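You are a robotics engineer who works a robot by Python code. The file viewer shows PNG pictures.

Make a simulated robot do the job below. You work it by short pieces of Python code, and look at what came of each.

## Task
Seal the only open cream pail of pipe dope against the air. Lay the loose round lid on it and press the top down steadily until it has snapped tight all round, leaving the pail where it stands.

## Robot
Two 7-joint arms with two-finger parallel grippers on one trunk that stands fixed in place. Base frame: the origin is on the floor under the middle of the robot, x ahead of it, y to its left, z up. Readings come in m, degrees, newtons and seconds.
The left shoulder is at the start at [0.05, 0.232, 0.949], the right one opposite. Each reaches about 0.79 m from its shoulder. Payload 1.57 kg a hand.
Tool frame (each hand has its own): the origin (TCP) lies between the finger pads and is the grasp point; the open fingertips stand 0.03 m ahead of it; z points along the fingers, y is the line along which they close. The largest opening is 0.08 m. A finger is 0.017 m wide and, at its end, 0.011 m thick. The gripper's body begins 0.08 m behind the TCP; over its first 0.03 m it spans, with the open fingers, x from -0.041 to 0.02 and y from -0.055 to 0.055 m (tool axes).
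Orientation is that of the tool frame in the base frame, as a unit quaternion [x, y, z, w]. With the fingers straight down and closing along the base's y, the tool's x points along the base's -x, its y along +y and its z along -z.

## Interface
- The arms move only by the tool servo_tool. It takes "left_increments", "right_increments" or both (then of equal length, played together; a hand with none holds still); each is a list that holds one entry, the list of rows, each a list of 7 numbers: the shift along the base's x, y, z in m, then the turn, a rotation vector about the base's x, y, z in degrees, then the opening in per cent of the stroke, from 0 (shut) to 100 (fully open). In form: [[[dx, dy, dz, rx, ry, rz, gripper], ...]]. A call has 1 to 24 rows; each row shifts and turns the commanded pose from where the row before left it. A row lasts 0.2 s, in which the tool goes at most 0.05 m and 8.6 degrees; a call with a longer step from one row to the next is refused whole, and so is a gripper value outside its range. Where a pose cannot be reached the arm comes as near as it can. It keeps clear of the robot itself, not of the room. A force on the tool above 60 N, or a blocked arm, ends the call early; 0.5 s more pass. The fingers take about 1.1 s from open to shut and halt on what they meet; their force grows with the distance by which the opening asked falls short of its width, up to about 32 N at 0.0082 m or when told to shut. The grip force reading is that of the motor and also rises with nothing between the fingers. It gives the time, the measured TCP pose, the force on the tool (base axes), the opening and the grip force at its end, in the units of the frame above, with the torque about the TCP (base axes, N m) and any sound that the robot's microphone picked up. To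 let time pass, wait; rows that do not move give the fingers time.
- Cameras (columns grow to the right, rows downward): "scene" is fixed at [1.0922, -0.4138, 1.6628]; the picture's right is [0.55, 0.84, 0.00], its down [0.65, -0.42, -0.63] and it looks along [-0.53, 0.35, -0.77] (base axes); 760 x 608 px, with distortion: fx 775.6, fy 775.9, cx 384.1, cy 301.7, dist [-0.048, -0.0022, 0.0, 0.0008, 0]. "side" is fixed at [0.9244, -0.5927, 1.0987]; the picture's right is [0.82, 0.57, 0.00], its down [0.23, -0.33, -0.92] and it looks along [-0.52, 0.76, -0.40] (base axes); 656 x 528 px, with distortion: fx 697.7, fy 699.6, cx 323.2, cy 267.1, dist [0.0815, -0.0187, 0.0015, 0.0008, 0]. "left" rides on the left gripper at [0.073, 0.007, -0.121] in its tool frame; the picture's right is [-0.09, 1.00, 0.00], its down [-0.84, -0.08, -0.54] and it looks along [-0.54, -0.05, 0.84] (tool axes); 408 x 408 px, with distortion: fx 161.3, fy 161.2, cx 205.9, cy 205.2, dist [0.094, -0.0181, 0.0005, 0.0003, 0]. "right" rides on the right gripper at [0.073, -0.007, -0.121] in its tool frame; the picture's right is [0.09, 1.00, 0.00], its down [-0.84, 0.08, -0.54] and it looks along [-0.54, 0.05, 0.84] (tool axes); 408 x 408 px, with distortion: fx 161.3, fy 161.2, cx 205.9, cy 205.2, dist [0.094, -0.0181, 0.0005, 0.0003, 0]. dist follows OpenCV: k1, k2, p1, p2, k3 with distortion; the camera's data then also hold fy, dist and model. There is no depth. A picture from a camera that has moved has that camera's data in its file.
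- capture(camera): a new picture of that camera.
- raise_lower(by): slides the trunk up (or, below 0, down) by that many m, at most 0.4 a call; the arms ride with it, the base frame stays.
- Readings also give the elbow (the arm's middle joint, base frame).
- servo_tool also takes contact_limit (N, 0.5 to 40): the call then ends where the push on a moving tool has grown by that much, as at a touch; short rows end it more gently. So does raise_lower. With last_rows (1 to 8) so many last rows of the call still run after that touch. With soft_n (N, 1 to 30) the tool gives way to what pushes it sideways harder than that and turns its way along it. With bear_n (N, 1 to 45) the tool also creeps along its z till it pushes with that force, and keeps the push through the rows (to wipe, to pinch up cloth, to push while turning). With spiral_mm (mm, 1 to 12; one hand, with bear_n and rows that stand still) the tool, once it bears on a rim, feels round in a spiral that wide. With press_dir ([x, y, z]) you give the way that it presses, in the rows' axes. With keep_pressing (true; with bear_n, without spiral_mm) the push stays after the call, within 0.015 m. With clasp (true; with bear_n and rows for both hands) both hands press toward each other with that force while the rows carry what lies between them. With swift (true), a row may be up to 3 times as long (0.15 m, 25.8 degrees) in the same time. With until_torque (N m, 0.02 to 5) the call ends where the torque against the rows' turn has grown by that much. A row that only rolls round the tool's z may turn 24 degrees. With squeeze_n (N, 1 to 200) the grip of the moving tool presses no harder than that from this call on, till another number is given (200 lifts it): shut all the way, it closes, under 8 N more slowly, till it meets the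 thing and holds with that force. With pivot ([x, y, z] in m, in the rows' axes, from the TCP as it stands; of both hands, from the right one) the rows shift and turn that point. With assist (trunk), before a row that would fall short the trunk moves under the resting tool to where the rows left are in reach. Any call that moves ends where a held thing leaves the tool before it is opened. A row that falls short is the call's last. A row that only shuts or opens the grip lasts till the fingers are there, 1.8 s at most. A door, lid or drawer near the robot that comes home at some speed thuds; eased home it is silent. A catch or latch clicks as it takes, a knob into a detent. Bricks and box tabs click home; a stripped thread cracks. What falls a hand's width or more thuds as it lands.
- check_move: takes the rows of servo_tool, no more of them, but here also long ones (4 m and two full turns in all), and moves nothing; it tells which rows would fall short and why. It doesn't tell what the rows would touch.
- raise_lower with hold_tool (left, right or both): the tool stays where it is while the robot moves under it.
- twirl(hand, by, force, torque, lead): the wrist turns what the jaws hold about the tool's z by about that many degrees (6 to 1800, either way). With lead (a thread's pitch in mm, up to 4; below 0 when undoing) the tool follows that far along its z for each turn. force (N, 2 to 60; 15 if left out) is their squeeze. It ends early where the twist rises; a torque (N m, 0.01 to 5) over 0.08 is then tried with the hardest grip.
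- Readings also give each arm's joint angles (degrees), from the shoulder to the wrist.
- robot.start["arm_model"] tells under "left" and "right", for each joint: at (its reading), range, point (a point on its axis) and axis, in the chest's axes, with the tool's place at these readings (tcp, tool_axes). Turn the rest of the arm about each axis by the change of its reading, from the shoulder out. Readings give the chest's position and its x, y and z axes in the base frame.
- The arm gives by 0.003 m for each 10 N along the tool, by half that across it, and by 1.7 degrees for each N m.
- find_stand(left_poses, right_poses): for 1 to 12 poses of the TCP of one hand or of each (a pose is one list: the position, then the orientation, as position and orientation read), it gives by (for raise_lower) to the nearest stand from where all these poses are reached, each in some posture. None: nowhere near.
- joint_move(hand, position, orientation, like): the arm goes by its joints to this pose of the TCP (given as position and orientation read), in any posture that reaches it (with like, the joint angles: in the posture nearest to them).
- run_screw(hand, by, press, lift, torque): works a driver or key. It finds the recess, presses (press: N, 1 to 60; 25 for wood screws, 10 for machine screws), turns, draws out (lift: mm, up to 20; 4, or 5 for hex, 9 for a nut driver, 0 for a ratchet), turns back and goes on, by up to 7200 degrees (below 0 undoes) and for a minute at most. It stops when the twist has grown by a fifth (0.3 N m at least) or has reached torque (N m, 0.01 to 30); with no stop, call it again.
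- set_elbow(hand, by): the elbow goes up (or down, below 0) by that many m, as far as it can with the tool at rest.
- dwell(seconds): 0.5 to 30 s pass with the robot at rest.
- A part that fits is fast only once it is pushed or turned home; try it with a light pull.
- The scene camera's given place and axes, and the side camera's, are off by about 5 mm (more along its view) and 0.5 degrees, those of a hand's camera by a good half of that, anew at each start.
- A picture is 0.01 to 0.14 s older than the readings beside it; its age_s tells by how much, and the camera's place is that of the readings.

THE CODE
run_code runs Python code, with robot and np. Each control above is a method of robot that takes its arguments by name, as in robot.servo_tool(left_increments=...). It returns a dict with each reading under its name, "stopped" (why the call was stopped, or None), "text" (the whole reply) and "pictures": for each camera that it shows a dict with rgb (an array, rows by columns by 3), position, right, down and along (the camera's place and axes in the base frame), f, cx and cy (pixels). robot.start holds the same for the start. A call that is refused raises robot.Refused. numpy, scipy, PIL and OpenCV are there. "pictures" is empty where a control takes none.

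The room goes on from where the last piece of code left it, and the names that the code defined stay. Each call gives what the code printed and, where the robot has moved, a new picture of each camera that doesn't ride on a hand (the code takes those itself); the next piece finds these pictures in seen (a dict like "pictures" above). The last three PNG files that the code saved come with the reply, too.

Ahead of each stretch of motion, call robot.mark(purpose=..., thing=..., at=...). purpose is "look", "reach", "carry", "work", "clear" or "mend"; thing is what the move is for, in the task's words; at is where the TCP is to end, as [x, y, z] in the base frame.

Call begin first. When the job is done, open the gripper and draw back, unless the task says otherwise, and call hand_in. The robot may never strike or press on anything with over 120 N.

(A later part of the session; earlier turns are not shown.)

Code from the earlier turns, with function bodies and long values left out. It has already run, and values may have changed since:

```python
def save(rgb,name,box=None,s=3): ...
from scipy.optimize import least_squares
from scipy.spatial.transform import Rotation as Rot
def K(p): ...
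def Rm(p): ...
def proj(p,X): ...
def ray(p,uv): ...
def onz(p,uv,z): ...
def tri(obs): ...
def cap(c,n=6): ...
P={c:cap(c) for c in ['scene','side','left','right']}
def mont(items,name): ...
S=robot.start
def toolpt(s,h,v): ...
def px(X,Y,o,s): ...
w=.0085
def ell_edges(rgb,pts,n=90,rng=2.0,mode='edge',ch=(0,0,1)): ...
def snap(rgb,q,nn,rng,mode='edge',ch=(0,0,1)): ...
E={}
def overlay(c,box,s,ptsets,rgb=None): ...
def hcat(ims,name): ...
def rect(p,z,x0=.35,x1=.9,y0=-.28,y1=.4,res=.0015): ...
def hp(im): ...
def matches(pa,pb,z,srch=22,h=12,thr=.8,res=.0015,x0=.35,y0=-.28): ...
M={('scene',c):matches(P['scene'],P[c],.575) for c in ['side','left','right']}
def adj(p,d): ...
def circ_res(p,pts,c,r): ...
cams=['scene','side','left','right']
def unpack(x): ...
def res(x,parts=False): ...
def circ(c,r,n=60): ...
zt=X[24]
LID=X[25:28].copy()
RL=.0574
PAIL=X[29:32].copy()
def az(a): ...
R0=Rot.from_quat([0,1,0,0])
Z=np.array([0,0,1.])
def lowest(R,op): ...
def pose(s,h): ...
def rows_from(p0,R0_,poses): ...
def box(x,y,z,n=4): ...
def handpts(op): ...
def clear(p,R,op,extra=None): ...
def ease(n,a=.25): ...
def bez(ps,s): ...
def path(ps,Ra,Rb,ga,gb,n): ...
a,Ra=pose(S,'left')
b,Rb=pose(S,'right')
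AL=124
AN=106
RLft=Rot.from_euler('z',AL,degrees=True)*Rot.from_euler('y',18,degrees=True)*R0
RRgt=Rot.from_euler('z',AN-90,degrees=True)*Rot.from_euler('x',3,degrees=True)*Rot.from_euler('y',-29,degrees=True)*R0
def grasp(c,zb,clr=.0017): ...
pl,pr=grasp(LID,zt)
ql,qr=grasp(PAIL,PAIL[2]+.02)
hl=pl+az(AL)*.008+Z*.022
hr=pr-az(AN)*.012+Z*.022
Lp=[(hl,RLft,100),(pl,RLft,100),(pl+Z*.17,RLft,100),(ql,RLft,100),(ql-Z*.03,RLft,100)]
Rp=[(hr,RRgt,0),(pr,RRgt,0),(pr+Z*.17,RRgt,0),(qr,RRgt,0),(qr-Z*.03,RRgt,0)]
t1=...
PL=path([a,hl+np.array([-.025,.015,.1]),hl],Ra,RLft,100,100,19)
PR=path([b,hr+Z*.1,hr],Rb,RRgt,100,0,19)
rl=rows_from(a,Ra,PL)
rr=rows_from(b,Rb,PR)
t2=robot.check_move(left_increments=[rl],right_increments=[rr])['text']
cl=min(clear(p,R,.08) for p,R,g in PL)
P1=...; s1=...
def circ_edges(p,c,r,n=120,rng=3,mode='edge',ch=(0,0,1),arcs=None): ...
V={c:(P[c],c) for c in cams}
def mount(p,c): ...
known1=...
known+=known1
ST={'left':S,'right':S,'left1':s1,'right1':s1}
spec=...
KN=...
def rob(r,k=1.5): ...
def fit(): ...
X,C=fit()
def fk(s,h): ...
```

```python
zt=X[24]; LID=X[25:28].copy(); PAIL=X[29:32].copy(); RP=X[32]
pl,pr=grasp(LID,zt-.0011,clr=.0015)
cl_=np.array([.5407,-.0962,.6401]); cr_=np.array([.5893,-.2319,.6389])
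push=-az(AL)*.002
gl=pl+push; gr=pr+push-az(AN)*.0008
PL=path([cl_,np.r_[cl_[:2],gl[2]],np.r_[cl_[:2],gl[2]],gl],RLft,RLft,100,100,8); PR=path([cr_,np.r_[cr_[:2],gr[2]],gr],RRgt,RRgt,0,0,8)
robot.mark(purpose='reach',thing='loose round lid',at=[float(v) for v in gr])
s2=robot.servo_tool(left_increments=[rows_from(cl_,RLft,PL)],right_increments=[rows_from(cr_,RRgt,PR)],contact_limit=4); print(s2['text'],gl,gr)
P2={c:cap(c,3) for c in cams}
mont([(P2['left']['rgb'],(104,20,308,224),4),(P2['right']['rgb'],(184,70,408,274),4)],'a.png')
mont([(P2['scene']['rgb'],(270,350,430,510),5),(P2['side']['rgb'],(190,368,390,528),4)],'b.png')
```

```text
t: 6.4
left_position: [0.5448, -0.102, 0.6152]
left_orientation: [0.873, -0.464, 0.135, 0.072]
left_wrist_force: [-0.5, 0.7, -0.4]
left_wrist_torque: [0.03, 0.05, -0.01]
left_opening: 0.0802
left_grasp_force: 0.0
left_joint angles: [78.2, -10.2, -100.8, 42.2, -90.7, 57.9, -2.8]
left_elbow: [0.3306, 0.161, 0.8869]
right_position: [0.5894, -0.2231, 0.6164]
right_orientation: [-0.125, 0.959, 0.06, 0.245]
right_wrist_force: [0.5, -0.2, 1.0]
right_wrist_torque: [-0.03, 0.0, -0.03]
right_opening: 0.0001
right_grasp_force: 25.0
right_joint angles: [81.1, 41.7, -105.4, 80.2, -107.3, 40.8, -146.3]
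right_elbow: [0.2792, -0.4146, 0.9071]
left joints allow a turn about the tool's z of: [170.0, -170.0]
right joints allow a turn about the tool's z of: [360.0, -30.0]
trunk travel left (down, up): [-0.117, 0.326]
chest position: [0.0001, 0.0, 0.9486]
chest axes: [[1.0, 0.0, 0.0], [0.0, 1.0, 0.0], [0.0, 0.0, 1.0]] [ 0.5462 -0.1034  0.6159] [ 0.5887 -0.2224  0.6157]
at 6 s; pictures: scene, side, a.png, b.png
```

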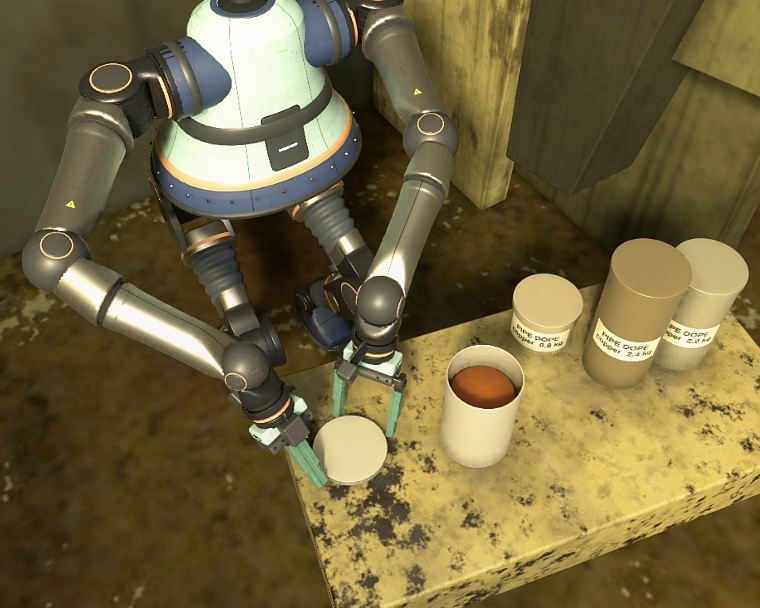

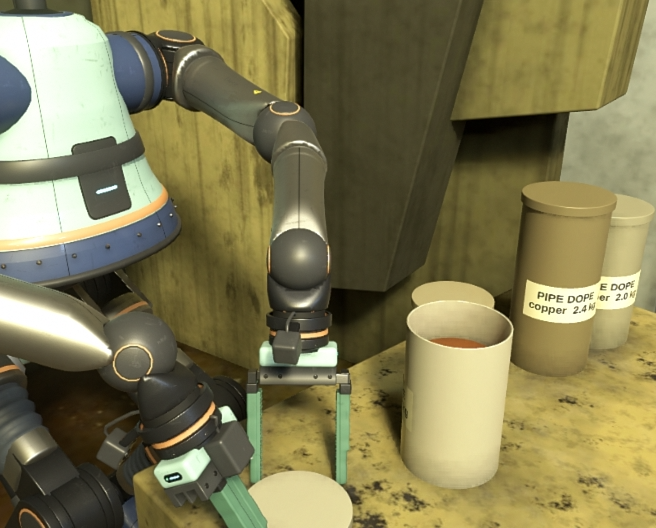

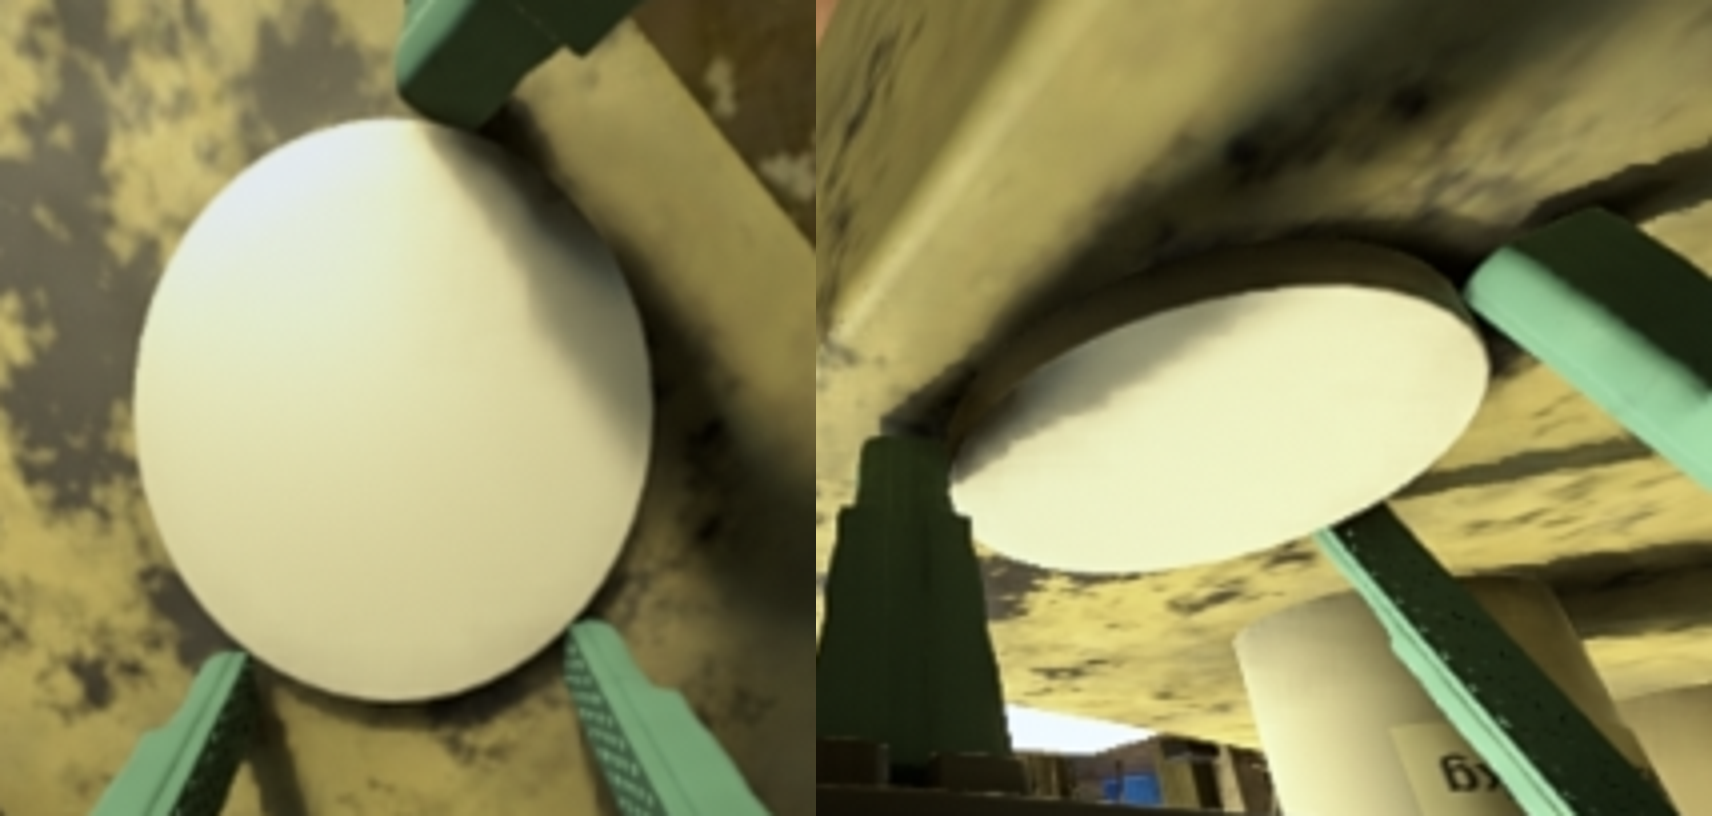

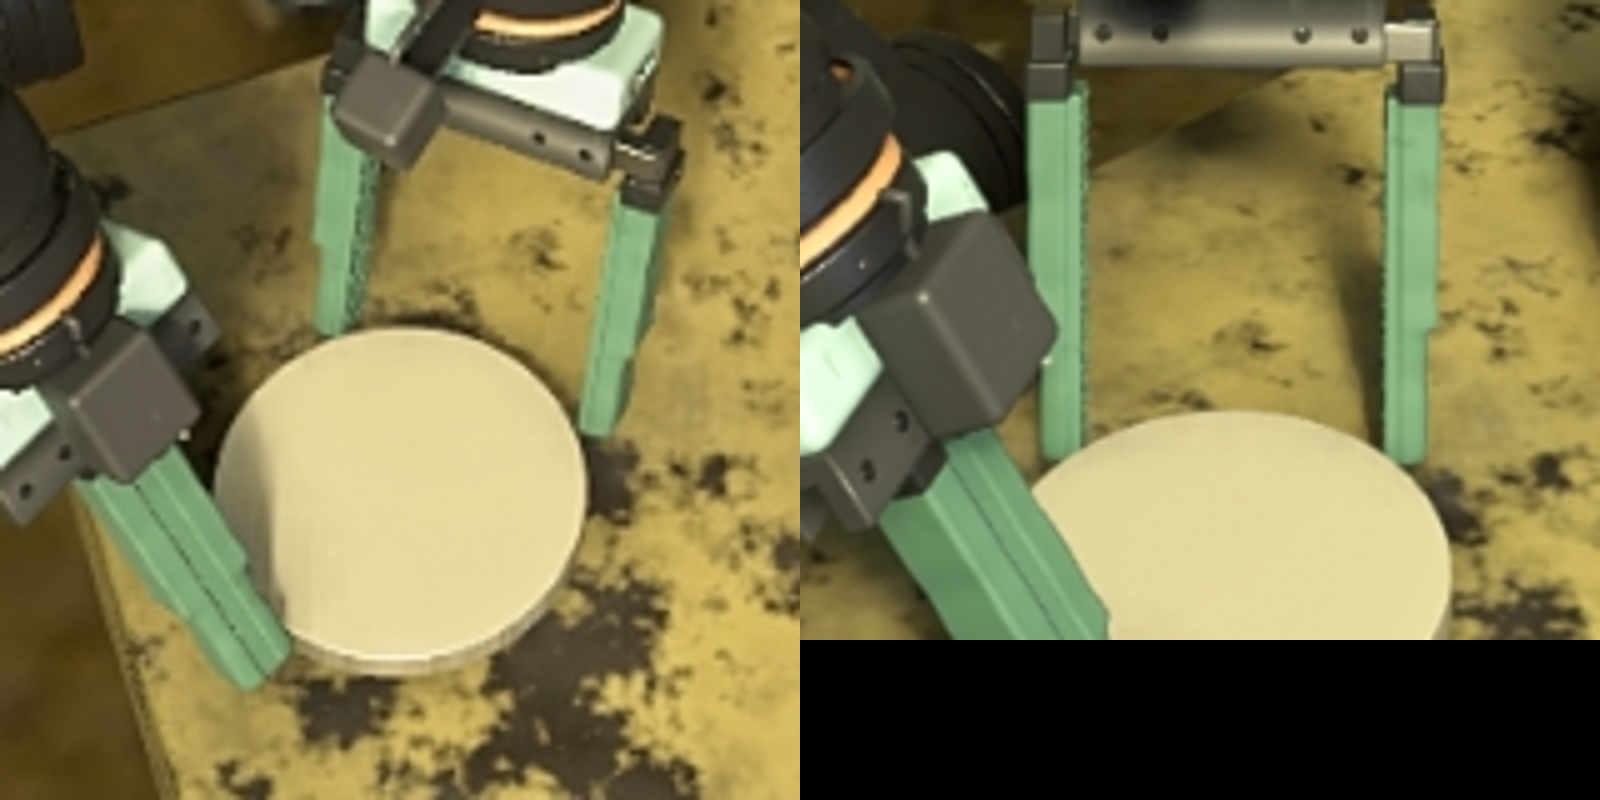

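```python
lidc=LID+np.array([.0015,-.0025,-.005])
robot.mark(purpose='reach',thing='loose round lid',at=[float(v) for v in s2['right_position']])
s3=robot.servo_tool(left_increments=[[[0,0,0,0,0,0,100]]*5],right_increments=[[[0,0,0,0,0,0,0]]*5],clasp=True,bear_n=8,pivot=[float(v) for v in lidc-np.array(s2['right_position'])]); print(s3['text'])
P3={c:cap(c,3) for c in cams}
mont([(P3['left']['rgb'],(104,20,308,224),4),(P3['right']['rgb'],(184,70,408,274),4)],'a.png')
mont([(P3['scene']['rgb'],(270,350,430,510),5),(P3['side']['rgb'],(190,368,390,528),4)],'b.png')
```

```text
t: 7.5
left_position: [0.5471, -0.1043, 0.6149]
left_orientation: [0.872, -0.465, 0.133, 0.07]
left_wrist_force: [-4.0, 5.4, 1.5]
left_mean force: [-3.28, 5.33, 0.98]
left_wrist_torque: [0.14, 0.06, -0.13]
left_opening: 0.0802
left_grasp_force: 0.2
left_joint angles: [78.0, -11.3, -100.6, 40.0, -90.3, 58.6, -4.0]
left_elbow: [0.327, 0.1578, 0.8869]
right_position: [0.5889, -0.2229, 0.6165]
right_orientation: [-0.123, 0.959, 0.055, 0.248]
right_wrist_force: [3.3, -6.2, 0.0]
right_mean force: [2.65, -5.05, -0.19]
right_wrist_torque: [-0.18, -0.08, -0.11]
right_opening: 0.0001
right_grasp_force: 25.0
right_joint angles: [81.2, 41.6, -105.6, 80.7, -108.7, 41.2, -144.8]
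right_elbow: [0.2785, -0.4119, 0.9059]
left joints allow a turn about the tool's z of: [160.0, -170.0]
right joints allow a turn about the tool's z of: [360.0, -30.0]
trunk travel left (down, up): [-0.117, 0.326]
chest position: [-0.0, 0.0, 0.9486]
chest axes: [[1.0, 0.0, 0.0002], [0.0, 1.0, 0.0], [-0.0002, 0.0, 1.0]]
at 8 s; pictures: scene, side, a.png, b.png
```

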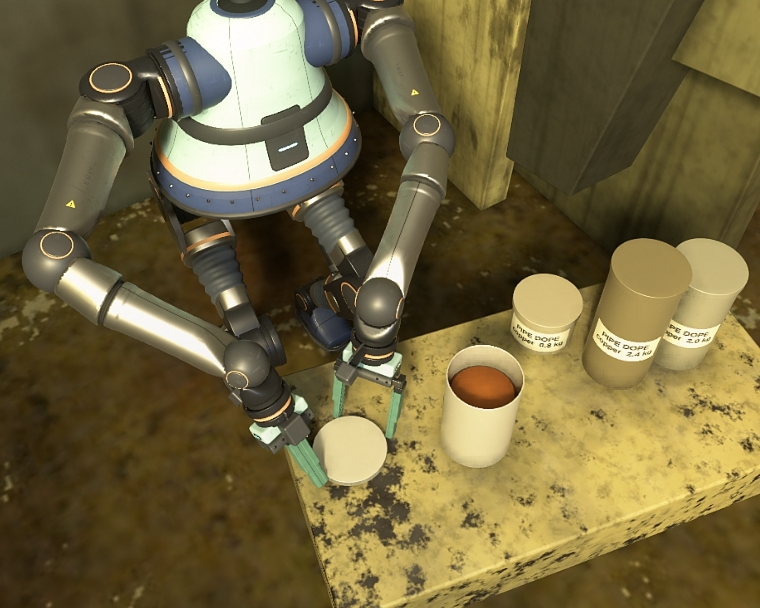

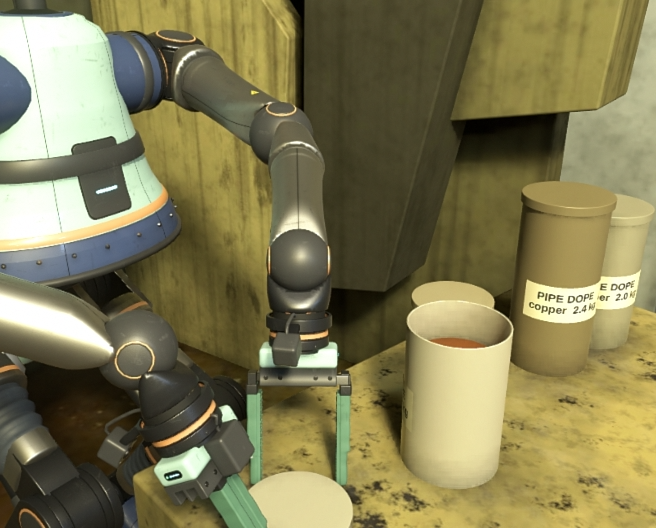

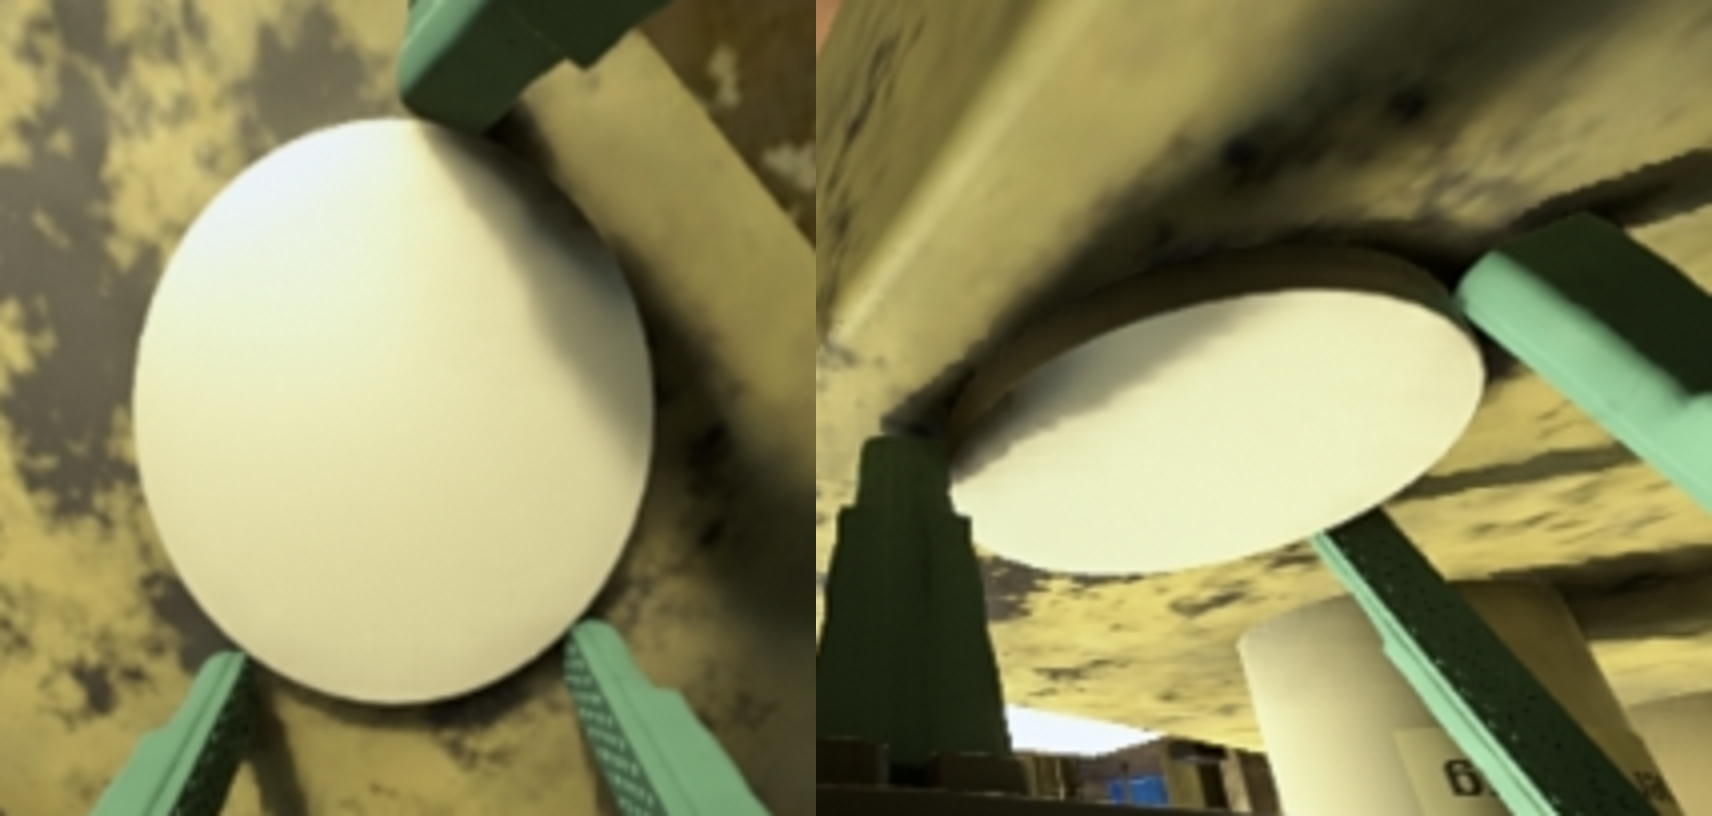

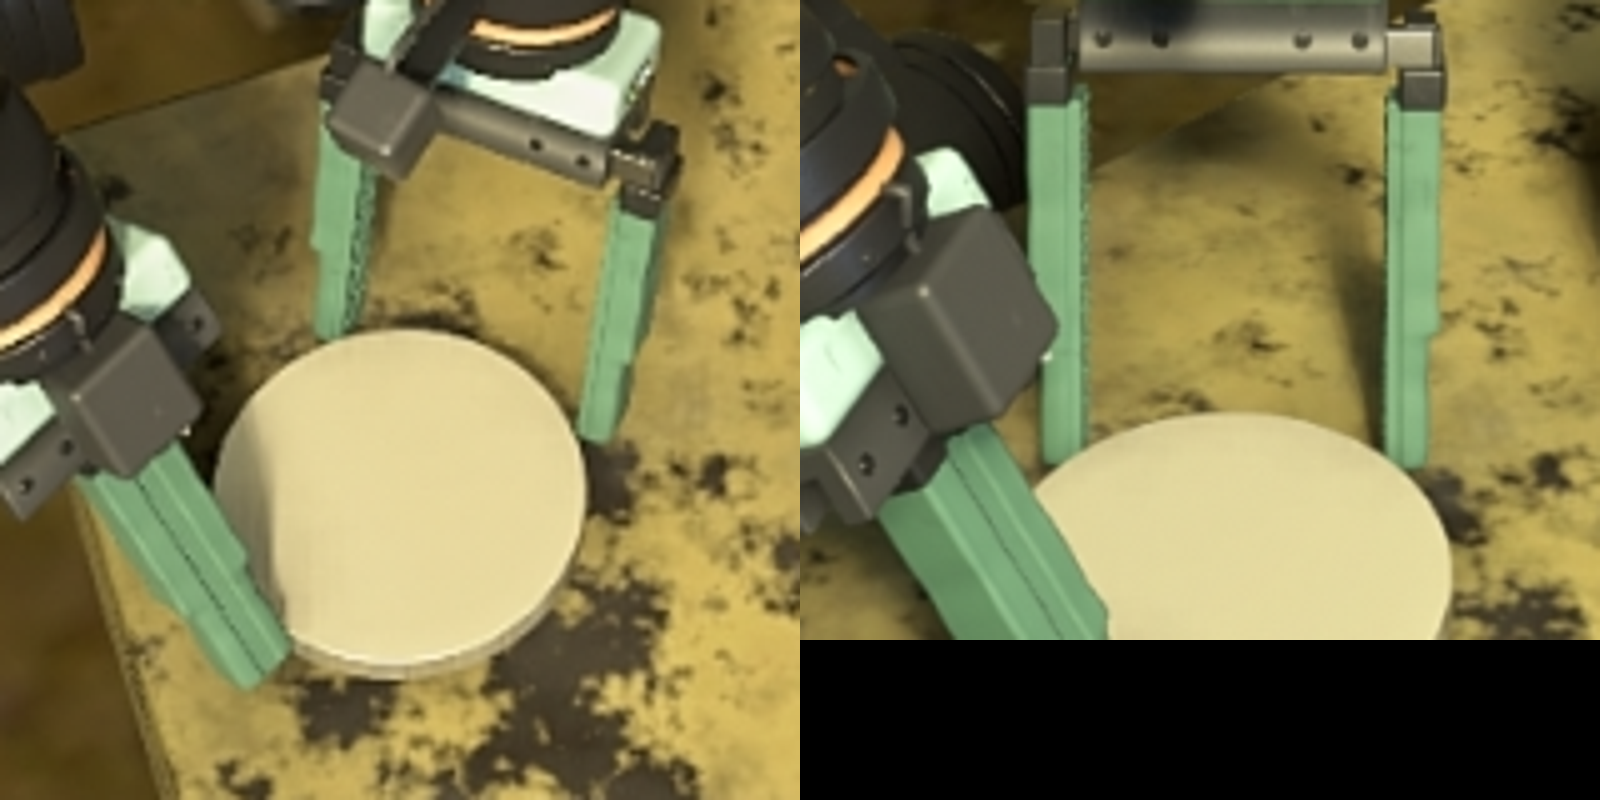

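```python
def fit_circle(obs,c0,r,fixz=True):
    def rs(x):
        c=np.r_[x[:2],c0[2] if fixz else x[2]]
        return np.concatenate([circ_res(p,pts,c,r)-.17 for p,pts in obs])
    f=least_squares(rs,np.array(c0[:2] if fixz else c0),loss='cauchy',f_scale=.4,x_scale=.001); return f.x,np.median(abs(f.fun))
obs=[(mount(P3[c],c),circ_edges(mount(P3[c],c),LID+[.0015,-.0025,0],RL,rng=1.6)) for c in('scene','side')]
xy,e=fit_circle(obs,LID+[.0015,-.0025,0],RL); LID3=np.r_[xy,LID[2]]; print(LID3,e)
PIV=[float(v) for v in LID3-[0,0,.005]-np.array(s3['right_position'])]
def carry(pts,**k):
    d=np.diff(np.vstack([np.zeros(3),pts]),axis=0)
    return robot.servo_tool(left_increments=[[[*map(float,v),0,0,0,100] for v in d]],right_increments=[[[*map(float,v),0,0,0,0] for v in d]],clasp=True,bear_n=k.pop('bear_n',8),pivot=PIV,**k)
D=np.r_[PAIL[:2]-LID3[:2],PAIL[2]-zt]
robot.mark(purpose='carry',thing='loose round lid',at=[float(v) for v in np.array(s3['right_position'])+D])
s4=carry(np.outer(ease(5,.4),[0,0,.035])); print(s4['text'])
P4={c:cap(c,3) for c in cams}
mont([(P4['left']['rgb'],(104,20,308,224),4),(P4['right']['rgb'],(184,70,408,274),4)],'a.png')
mont([(P4['scene']['rgb'],(270,350,430,510),5),(P4['side']['rgb'],(190,368,390,528),4)],'b.png')
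```

```text
[ 0.5796 -0.1529  0.5956] 0.08286110606016006
t: 9.1
left_position: [0.5455, -0.1038, 0.6492]
left_orientation: [0.874, -0.463, 0.132, 0.068]
left_wrist_force: [-4.1, 7.6, -0.9]
left_wrist_torque: [0.18, 0.1, 0.02]
left_opening: 0.0802
left_grasp_force: 0.3
left_joint angles: [82.0, -9.5, -99.5, 44.8, -89.7, 61.6, -1.1]
left_elbow: [0.335, 0.1634, 0.9059]
right_position: [0.59, -0.2214, 0.6498]
right_orientation: [-0.122, 0.96, 0.054, 0.245]
right_wrist_force: [3.4, -7.4, -0.2]
right_wrist_torque: [-0.17, -0.08, -0.05]
right_opening: 0.0001
right_grasp_force: 24.6
right_joint angles: [84.8, 43.3, -104.3, 83.8, -106.7, 45.4, -145.3]
right_elbow: [0.2782, -0.4192, 0.921]
left joints allow a turn about the tool's z of: [170.0, -170.0]
right joints allow a turn about the tool's z of: [330.0, -30.0]
trunk travel left (down, up): [-0.117, 0.326]
chest position: [0.0001, 0.0, 0.9486]
chest axes: [[1.0, 0.0, 0.0], [0.0, 1.0, 0.0], [0.0, 0.0, 1.0]]
at 9 s; pictures: scene, side, a.png, b.png
```

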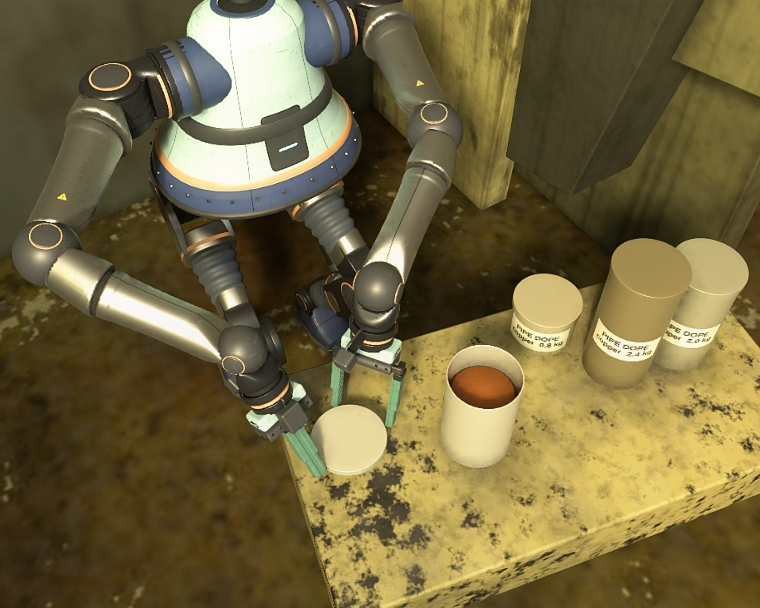

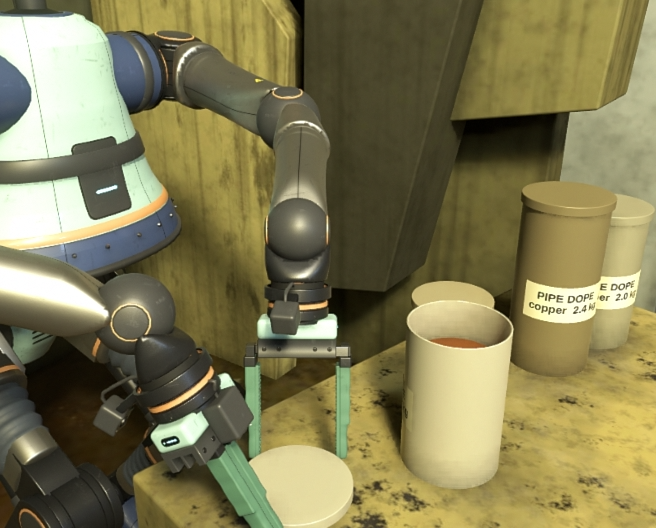

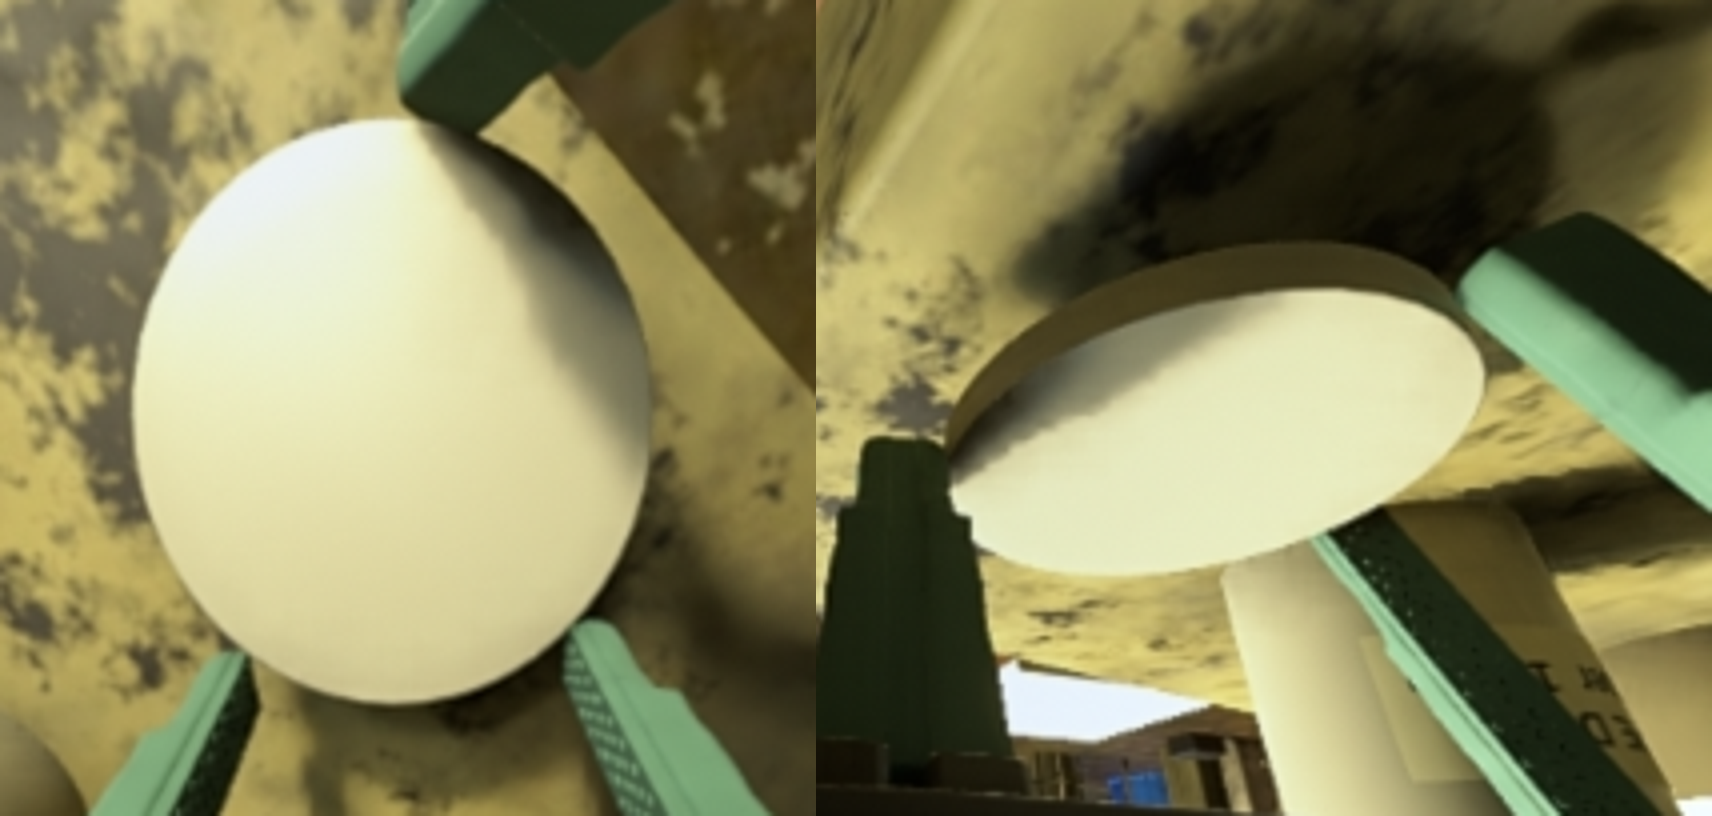

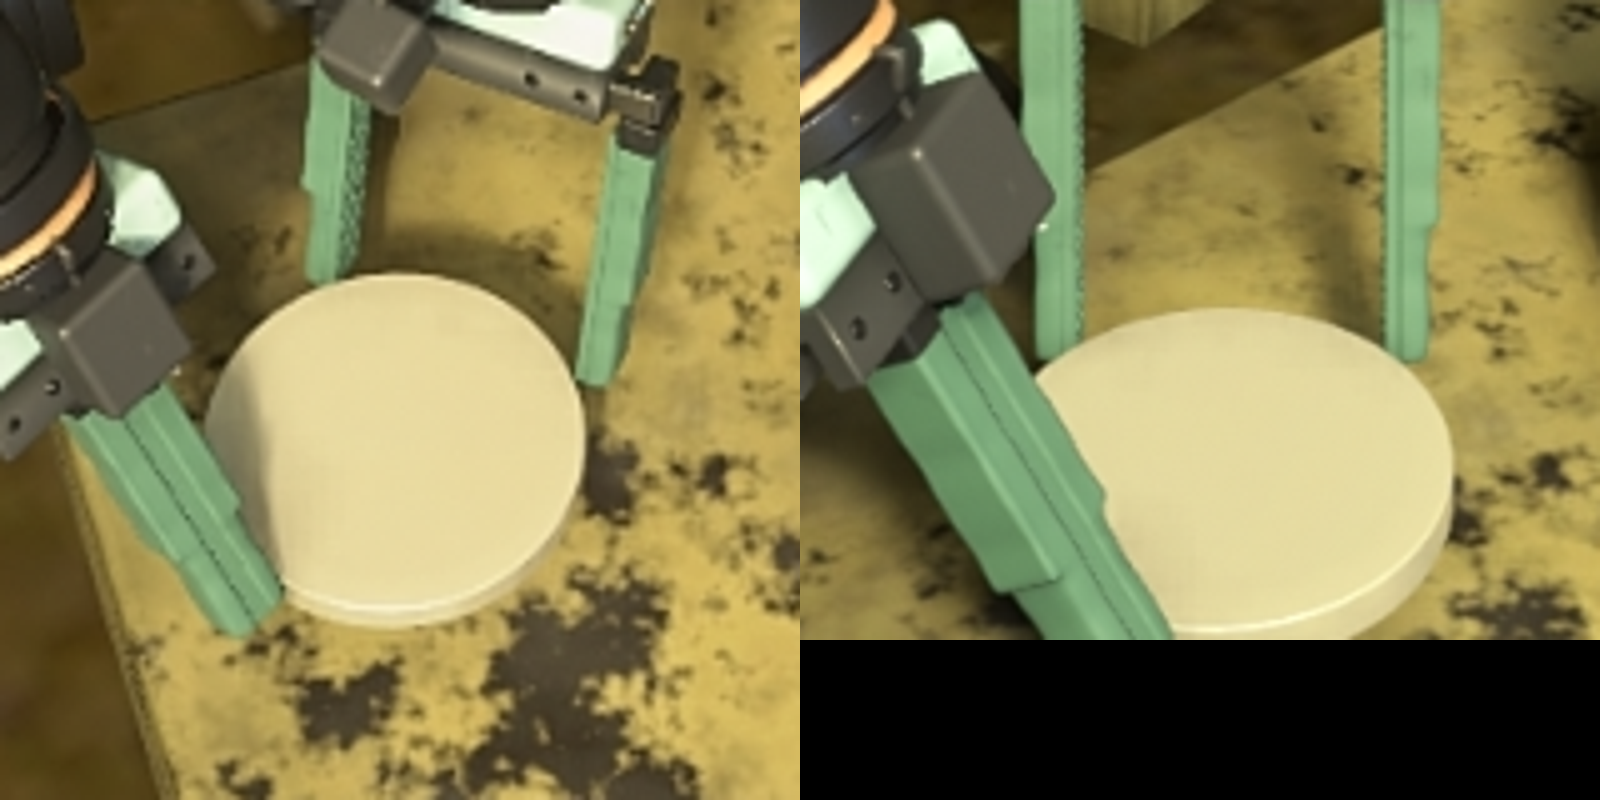

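```python
D2=D-[0,0,.0345]+[0,0,.012]
pts=bez([np.zeros(3),np.array([0,0,.16]),np.array([0,0,.22]),D2*[.9,.9,1]+[0,0,.04],D2],ease(23,.22))
a4,Ra4=pose(s4,'left');b4,Rb4=pose(s4,'right');ring=circ([*LID3[:2],zt+.0345],RL)
cls=[min(clear(a4+d,Ra4,.08,ring+d),clear(b4+d,Rb4,0)) for d in pts];print(np.round(cls,3),pts[:,2].max(),D2)
d=np.diff(np.vstack([np.zeros(3),pts]),axis=0)
t=robot.check_move(left_increments=[[[*map(float,v),0,0,0,100] for v in d]],right_increments=[[[*map(float,v),0,0,0,0] for v in d]])['text'];print(t,np.linalg.norm(d,axis=1).max())
if 'every row' in t and min(cls[:-4])>.02:
    s5=carry(pts); print(s5['text'])
    P5={c:cap(c,5) for c in cams}
    mont([(P5['left']['rgb'],(104,20,308,224),4),(P5['right']['rgb'],(184,40,408,244),4)],'a.png')
    mont([(P5['scene']['rgb'],(420,300,550,440),6),(P5['side']['rgb'],(380,250,540,400),5)],'b.png')
```

```text
[0.056 0.056 0.056 0.056 0.06  0.062 0.061 0.059 0.057 0.051 0.046 0.044 0.045 0.048 0.049 0.048 0.045 0.041 0.035 0.027 0.021 0.015 0.012] 0.18463091736384907 [0.084  0.1788 0.1472]
every row is in reach 0.01816973134710302
t: 14.2
left_position: [0.6308, 0.0762, 0.7962]
left_orientation: [0.873, -0.463, 0.133, 0.07]
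left_wrist_force: [-3.6, 6.1, -0.2]
left_wrist_torque: [0.16, 0.1, -0.01]
left_opening: 0.0802
left_grasp_force: 0.0
left_joint angles: [94.8, 9.0, -89.3, 40.4, -80.9, 78.8, -24.9]
left_elbow: [0.3434, 0.259, 0.9729]
right_position: [0.6728, -0.0438, 0.7972]
right_orientation: [-0.123, 0.96, 0.056, 0.246]
right_wrist_force: [3.1, -6.0, -0.5]
right_wrist_torque: [-0.17, -0.06, -0.06]
right_opening: 0.0001
right_grasp_force: 24.5
right_joint angles: [95.3, 6.0, -94.5, 45.4, -94.0, 63.4, -152.9]
right_elbow: [0.3416, -0.2454, 0.9729]
left joints allow a turn about the tool's z of: [140.0, -200.0]
right joints allow a turn about the tool's z of: [320.0, -20.0]
trunk travel left (down, up): [-0.117, 0.326]
chest position: [0.0001, 0.0, 0.9486]
chest axes: [[1.0, 0.0, 0.0], [0.0, 1.0, 0.0], [0.0, 0.0, 1.0]]
at 14 s; pictures: scene, side, a.png, b.png
```

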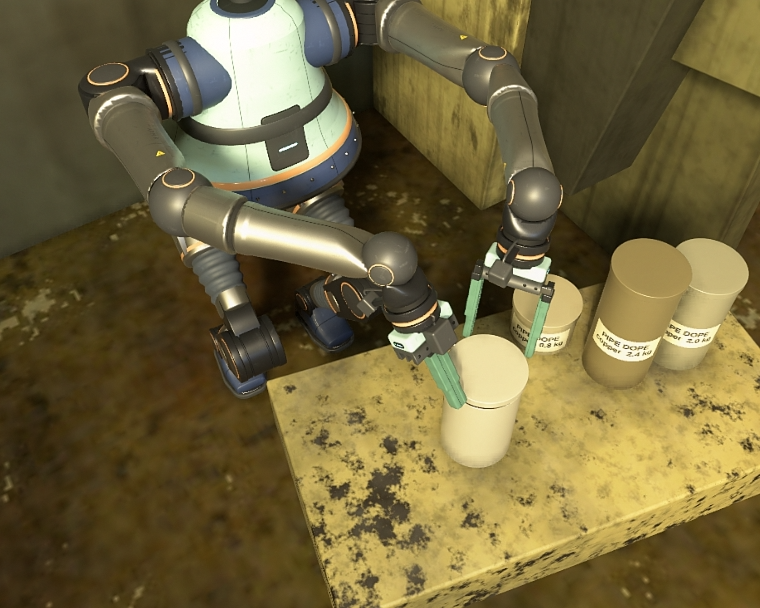

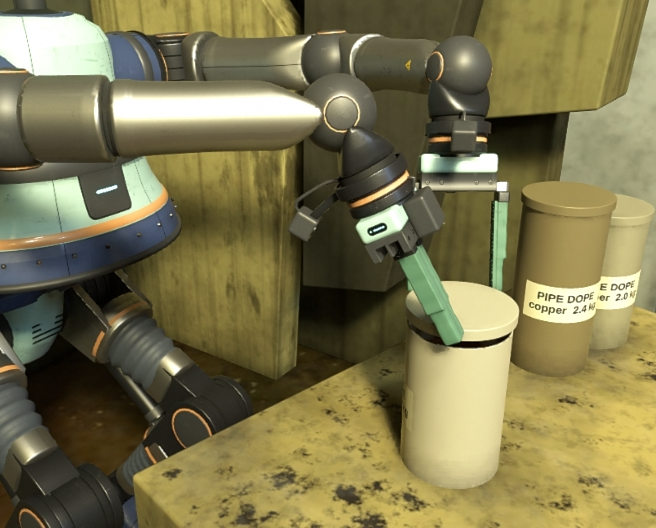

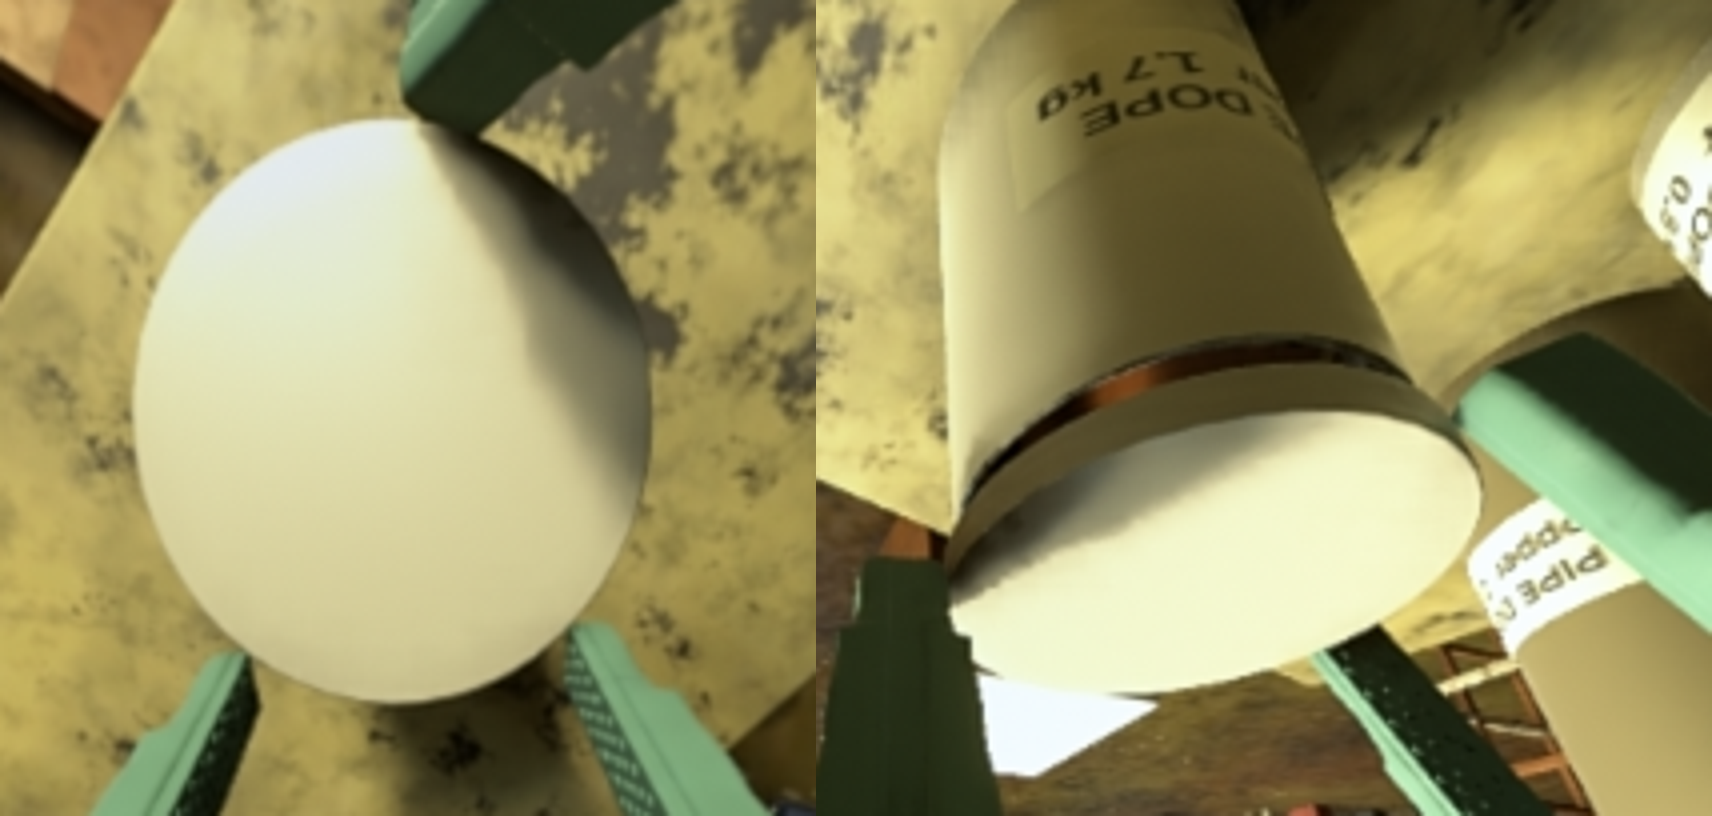

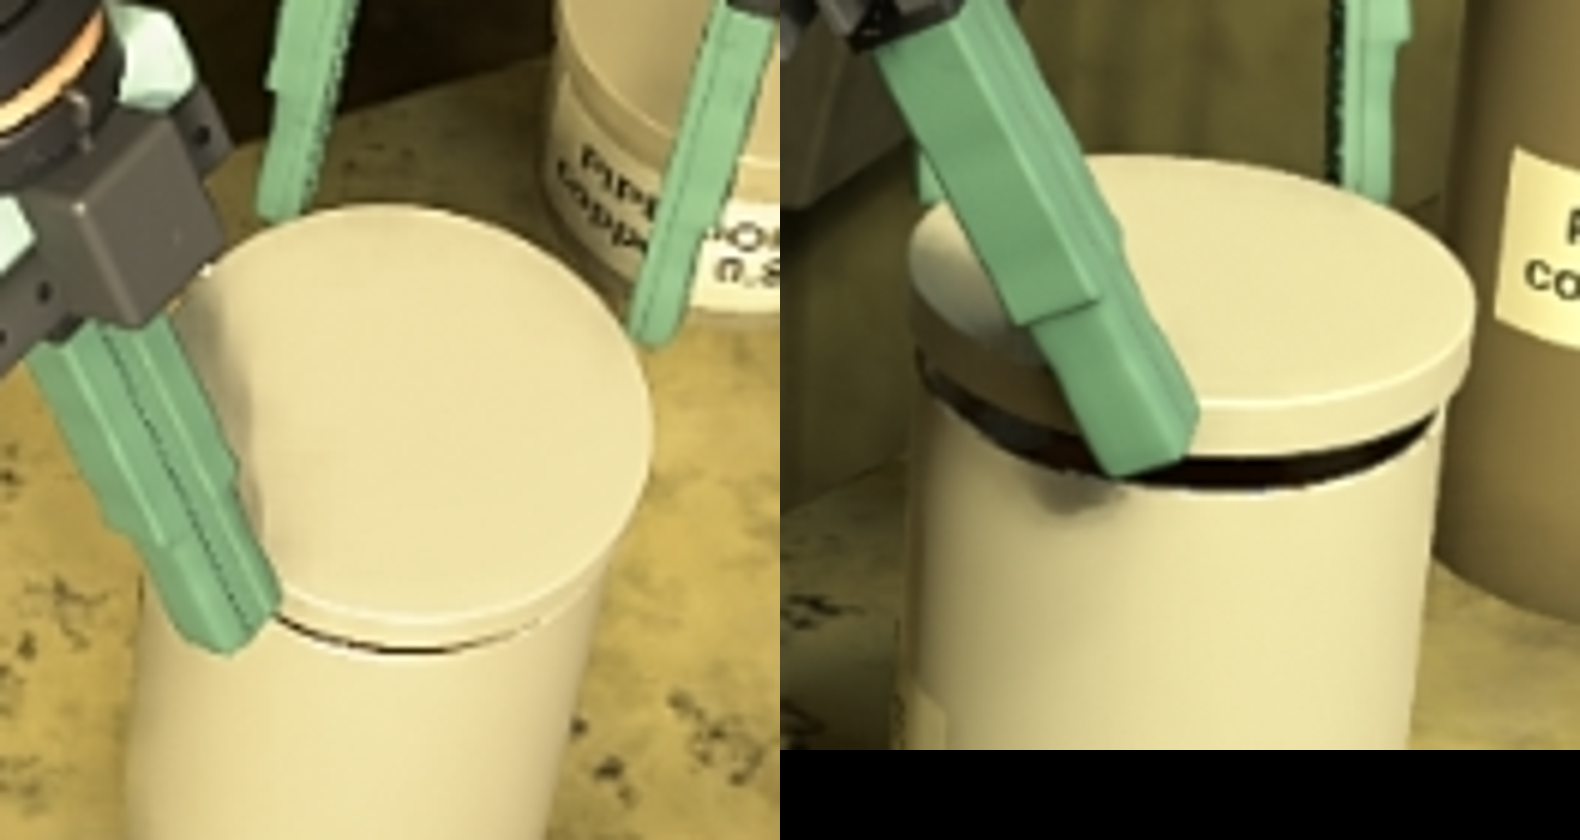

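```python
def tilted(p,c,rv):
    R=Rot.from_rotvec(np.radians([rv[0],rv[1],0])).inv(); q=dict(p); q['position']=c+R.apply(p['position']-c); q['right'],q['down'],q['along']=R.apply(Rm(p)); return q
def fit5(obs,c0,r):
    def rs(x): return np.concatenate([circ_res(tilted(p,x[:3],x[3:]),pts,x[:3],r)-b for p,pts,b in obs])
    f=least_squares(rs,np.r_[c0,0,0],loss='cauchy',f_scale=.3,x_scale=[.001]*3+[1,1]); return f.x,np.median(abs(f.fun))
def lidfit(PP,c0,cs=('scene','side'),rng=3):
    for k in range(2):
        obs=[(mount(PP[c],c),circ_edges(mount(PP[c],c),c0,RL,n=180,rng=rng if k==0 else 1.8),X[33+cams.index(c)]) for c in cs]
        x,e=fit5(obs,c0,RL); c0=x[:3]
    return x,e,obs
x5,e,obs=lidfit(P5,PAIL+[0,0,.0232]); print((x5[:3]-PAIL)*1000,x5[3:],e)
print((fit_circle([o[:2] for o in obs],x5[:3],RL,False)[0]-PAIL)*1000)
pr5=mount(P5['right'],'right')
xr,e,o2=lidfit(P5,x5[:3],('right',)); print('right cam lid',(xr[:3]-PAIL)*1000,xr[3:],e)
xl,e,_=lidfit(P5,x5[:3],('left',)); print('left cam lid',(xl[:3]-PAIL)*1000,xl[3:],e)
hcat([overlay('scene',(420,320,550,440),6,[(obs[0][1],(255,0,0)),(proj(obs[0][0],circ(PAIL,RP)),(0,0,255))],P5['scene']['rgb']),overlay('side',(390,265,530,375),6,[(obs[1][1],(255,0,0)),(proj(obs[1][0],circ(PAIL,RP)),(0,0,255))],P5['side']['rgb'])],'a.png')
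hcat([overlay('right',(190,30,380,230),5,[(proj(pr5,circ(x5[:3],RL,90)),(255,0,0)),(proj(pr5,circ(PAIL,RP,90)),(0,255,255)),(proj(pr5,circ(PAIL-[0,0,.06],RP,90)),(0,255,255))],P5['right']['rgb'])],'b.png')
```

```text
[ 0.4189 -0.0181 22.6165] [0.0016 0.5949] 0.1486420135215069
[ 0.4644 -0.1087 22.6217]
right cam lid [ 4.0624  3.8136 22.7514] [ 0.0673 -0.3954] 0.11483309749367865
left cam lid [-0.6838 -1.1948 19.2965] [ 4.3284 -5.0645] 0.11411621952120793
at 14 s; pictures: a.png, b.png
```

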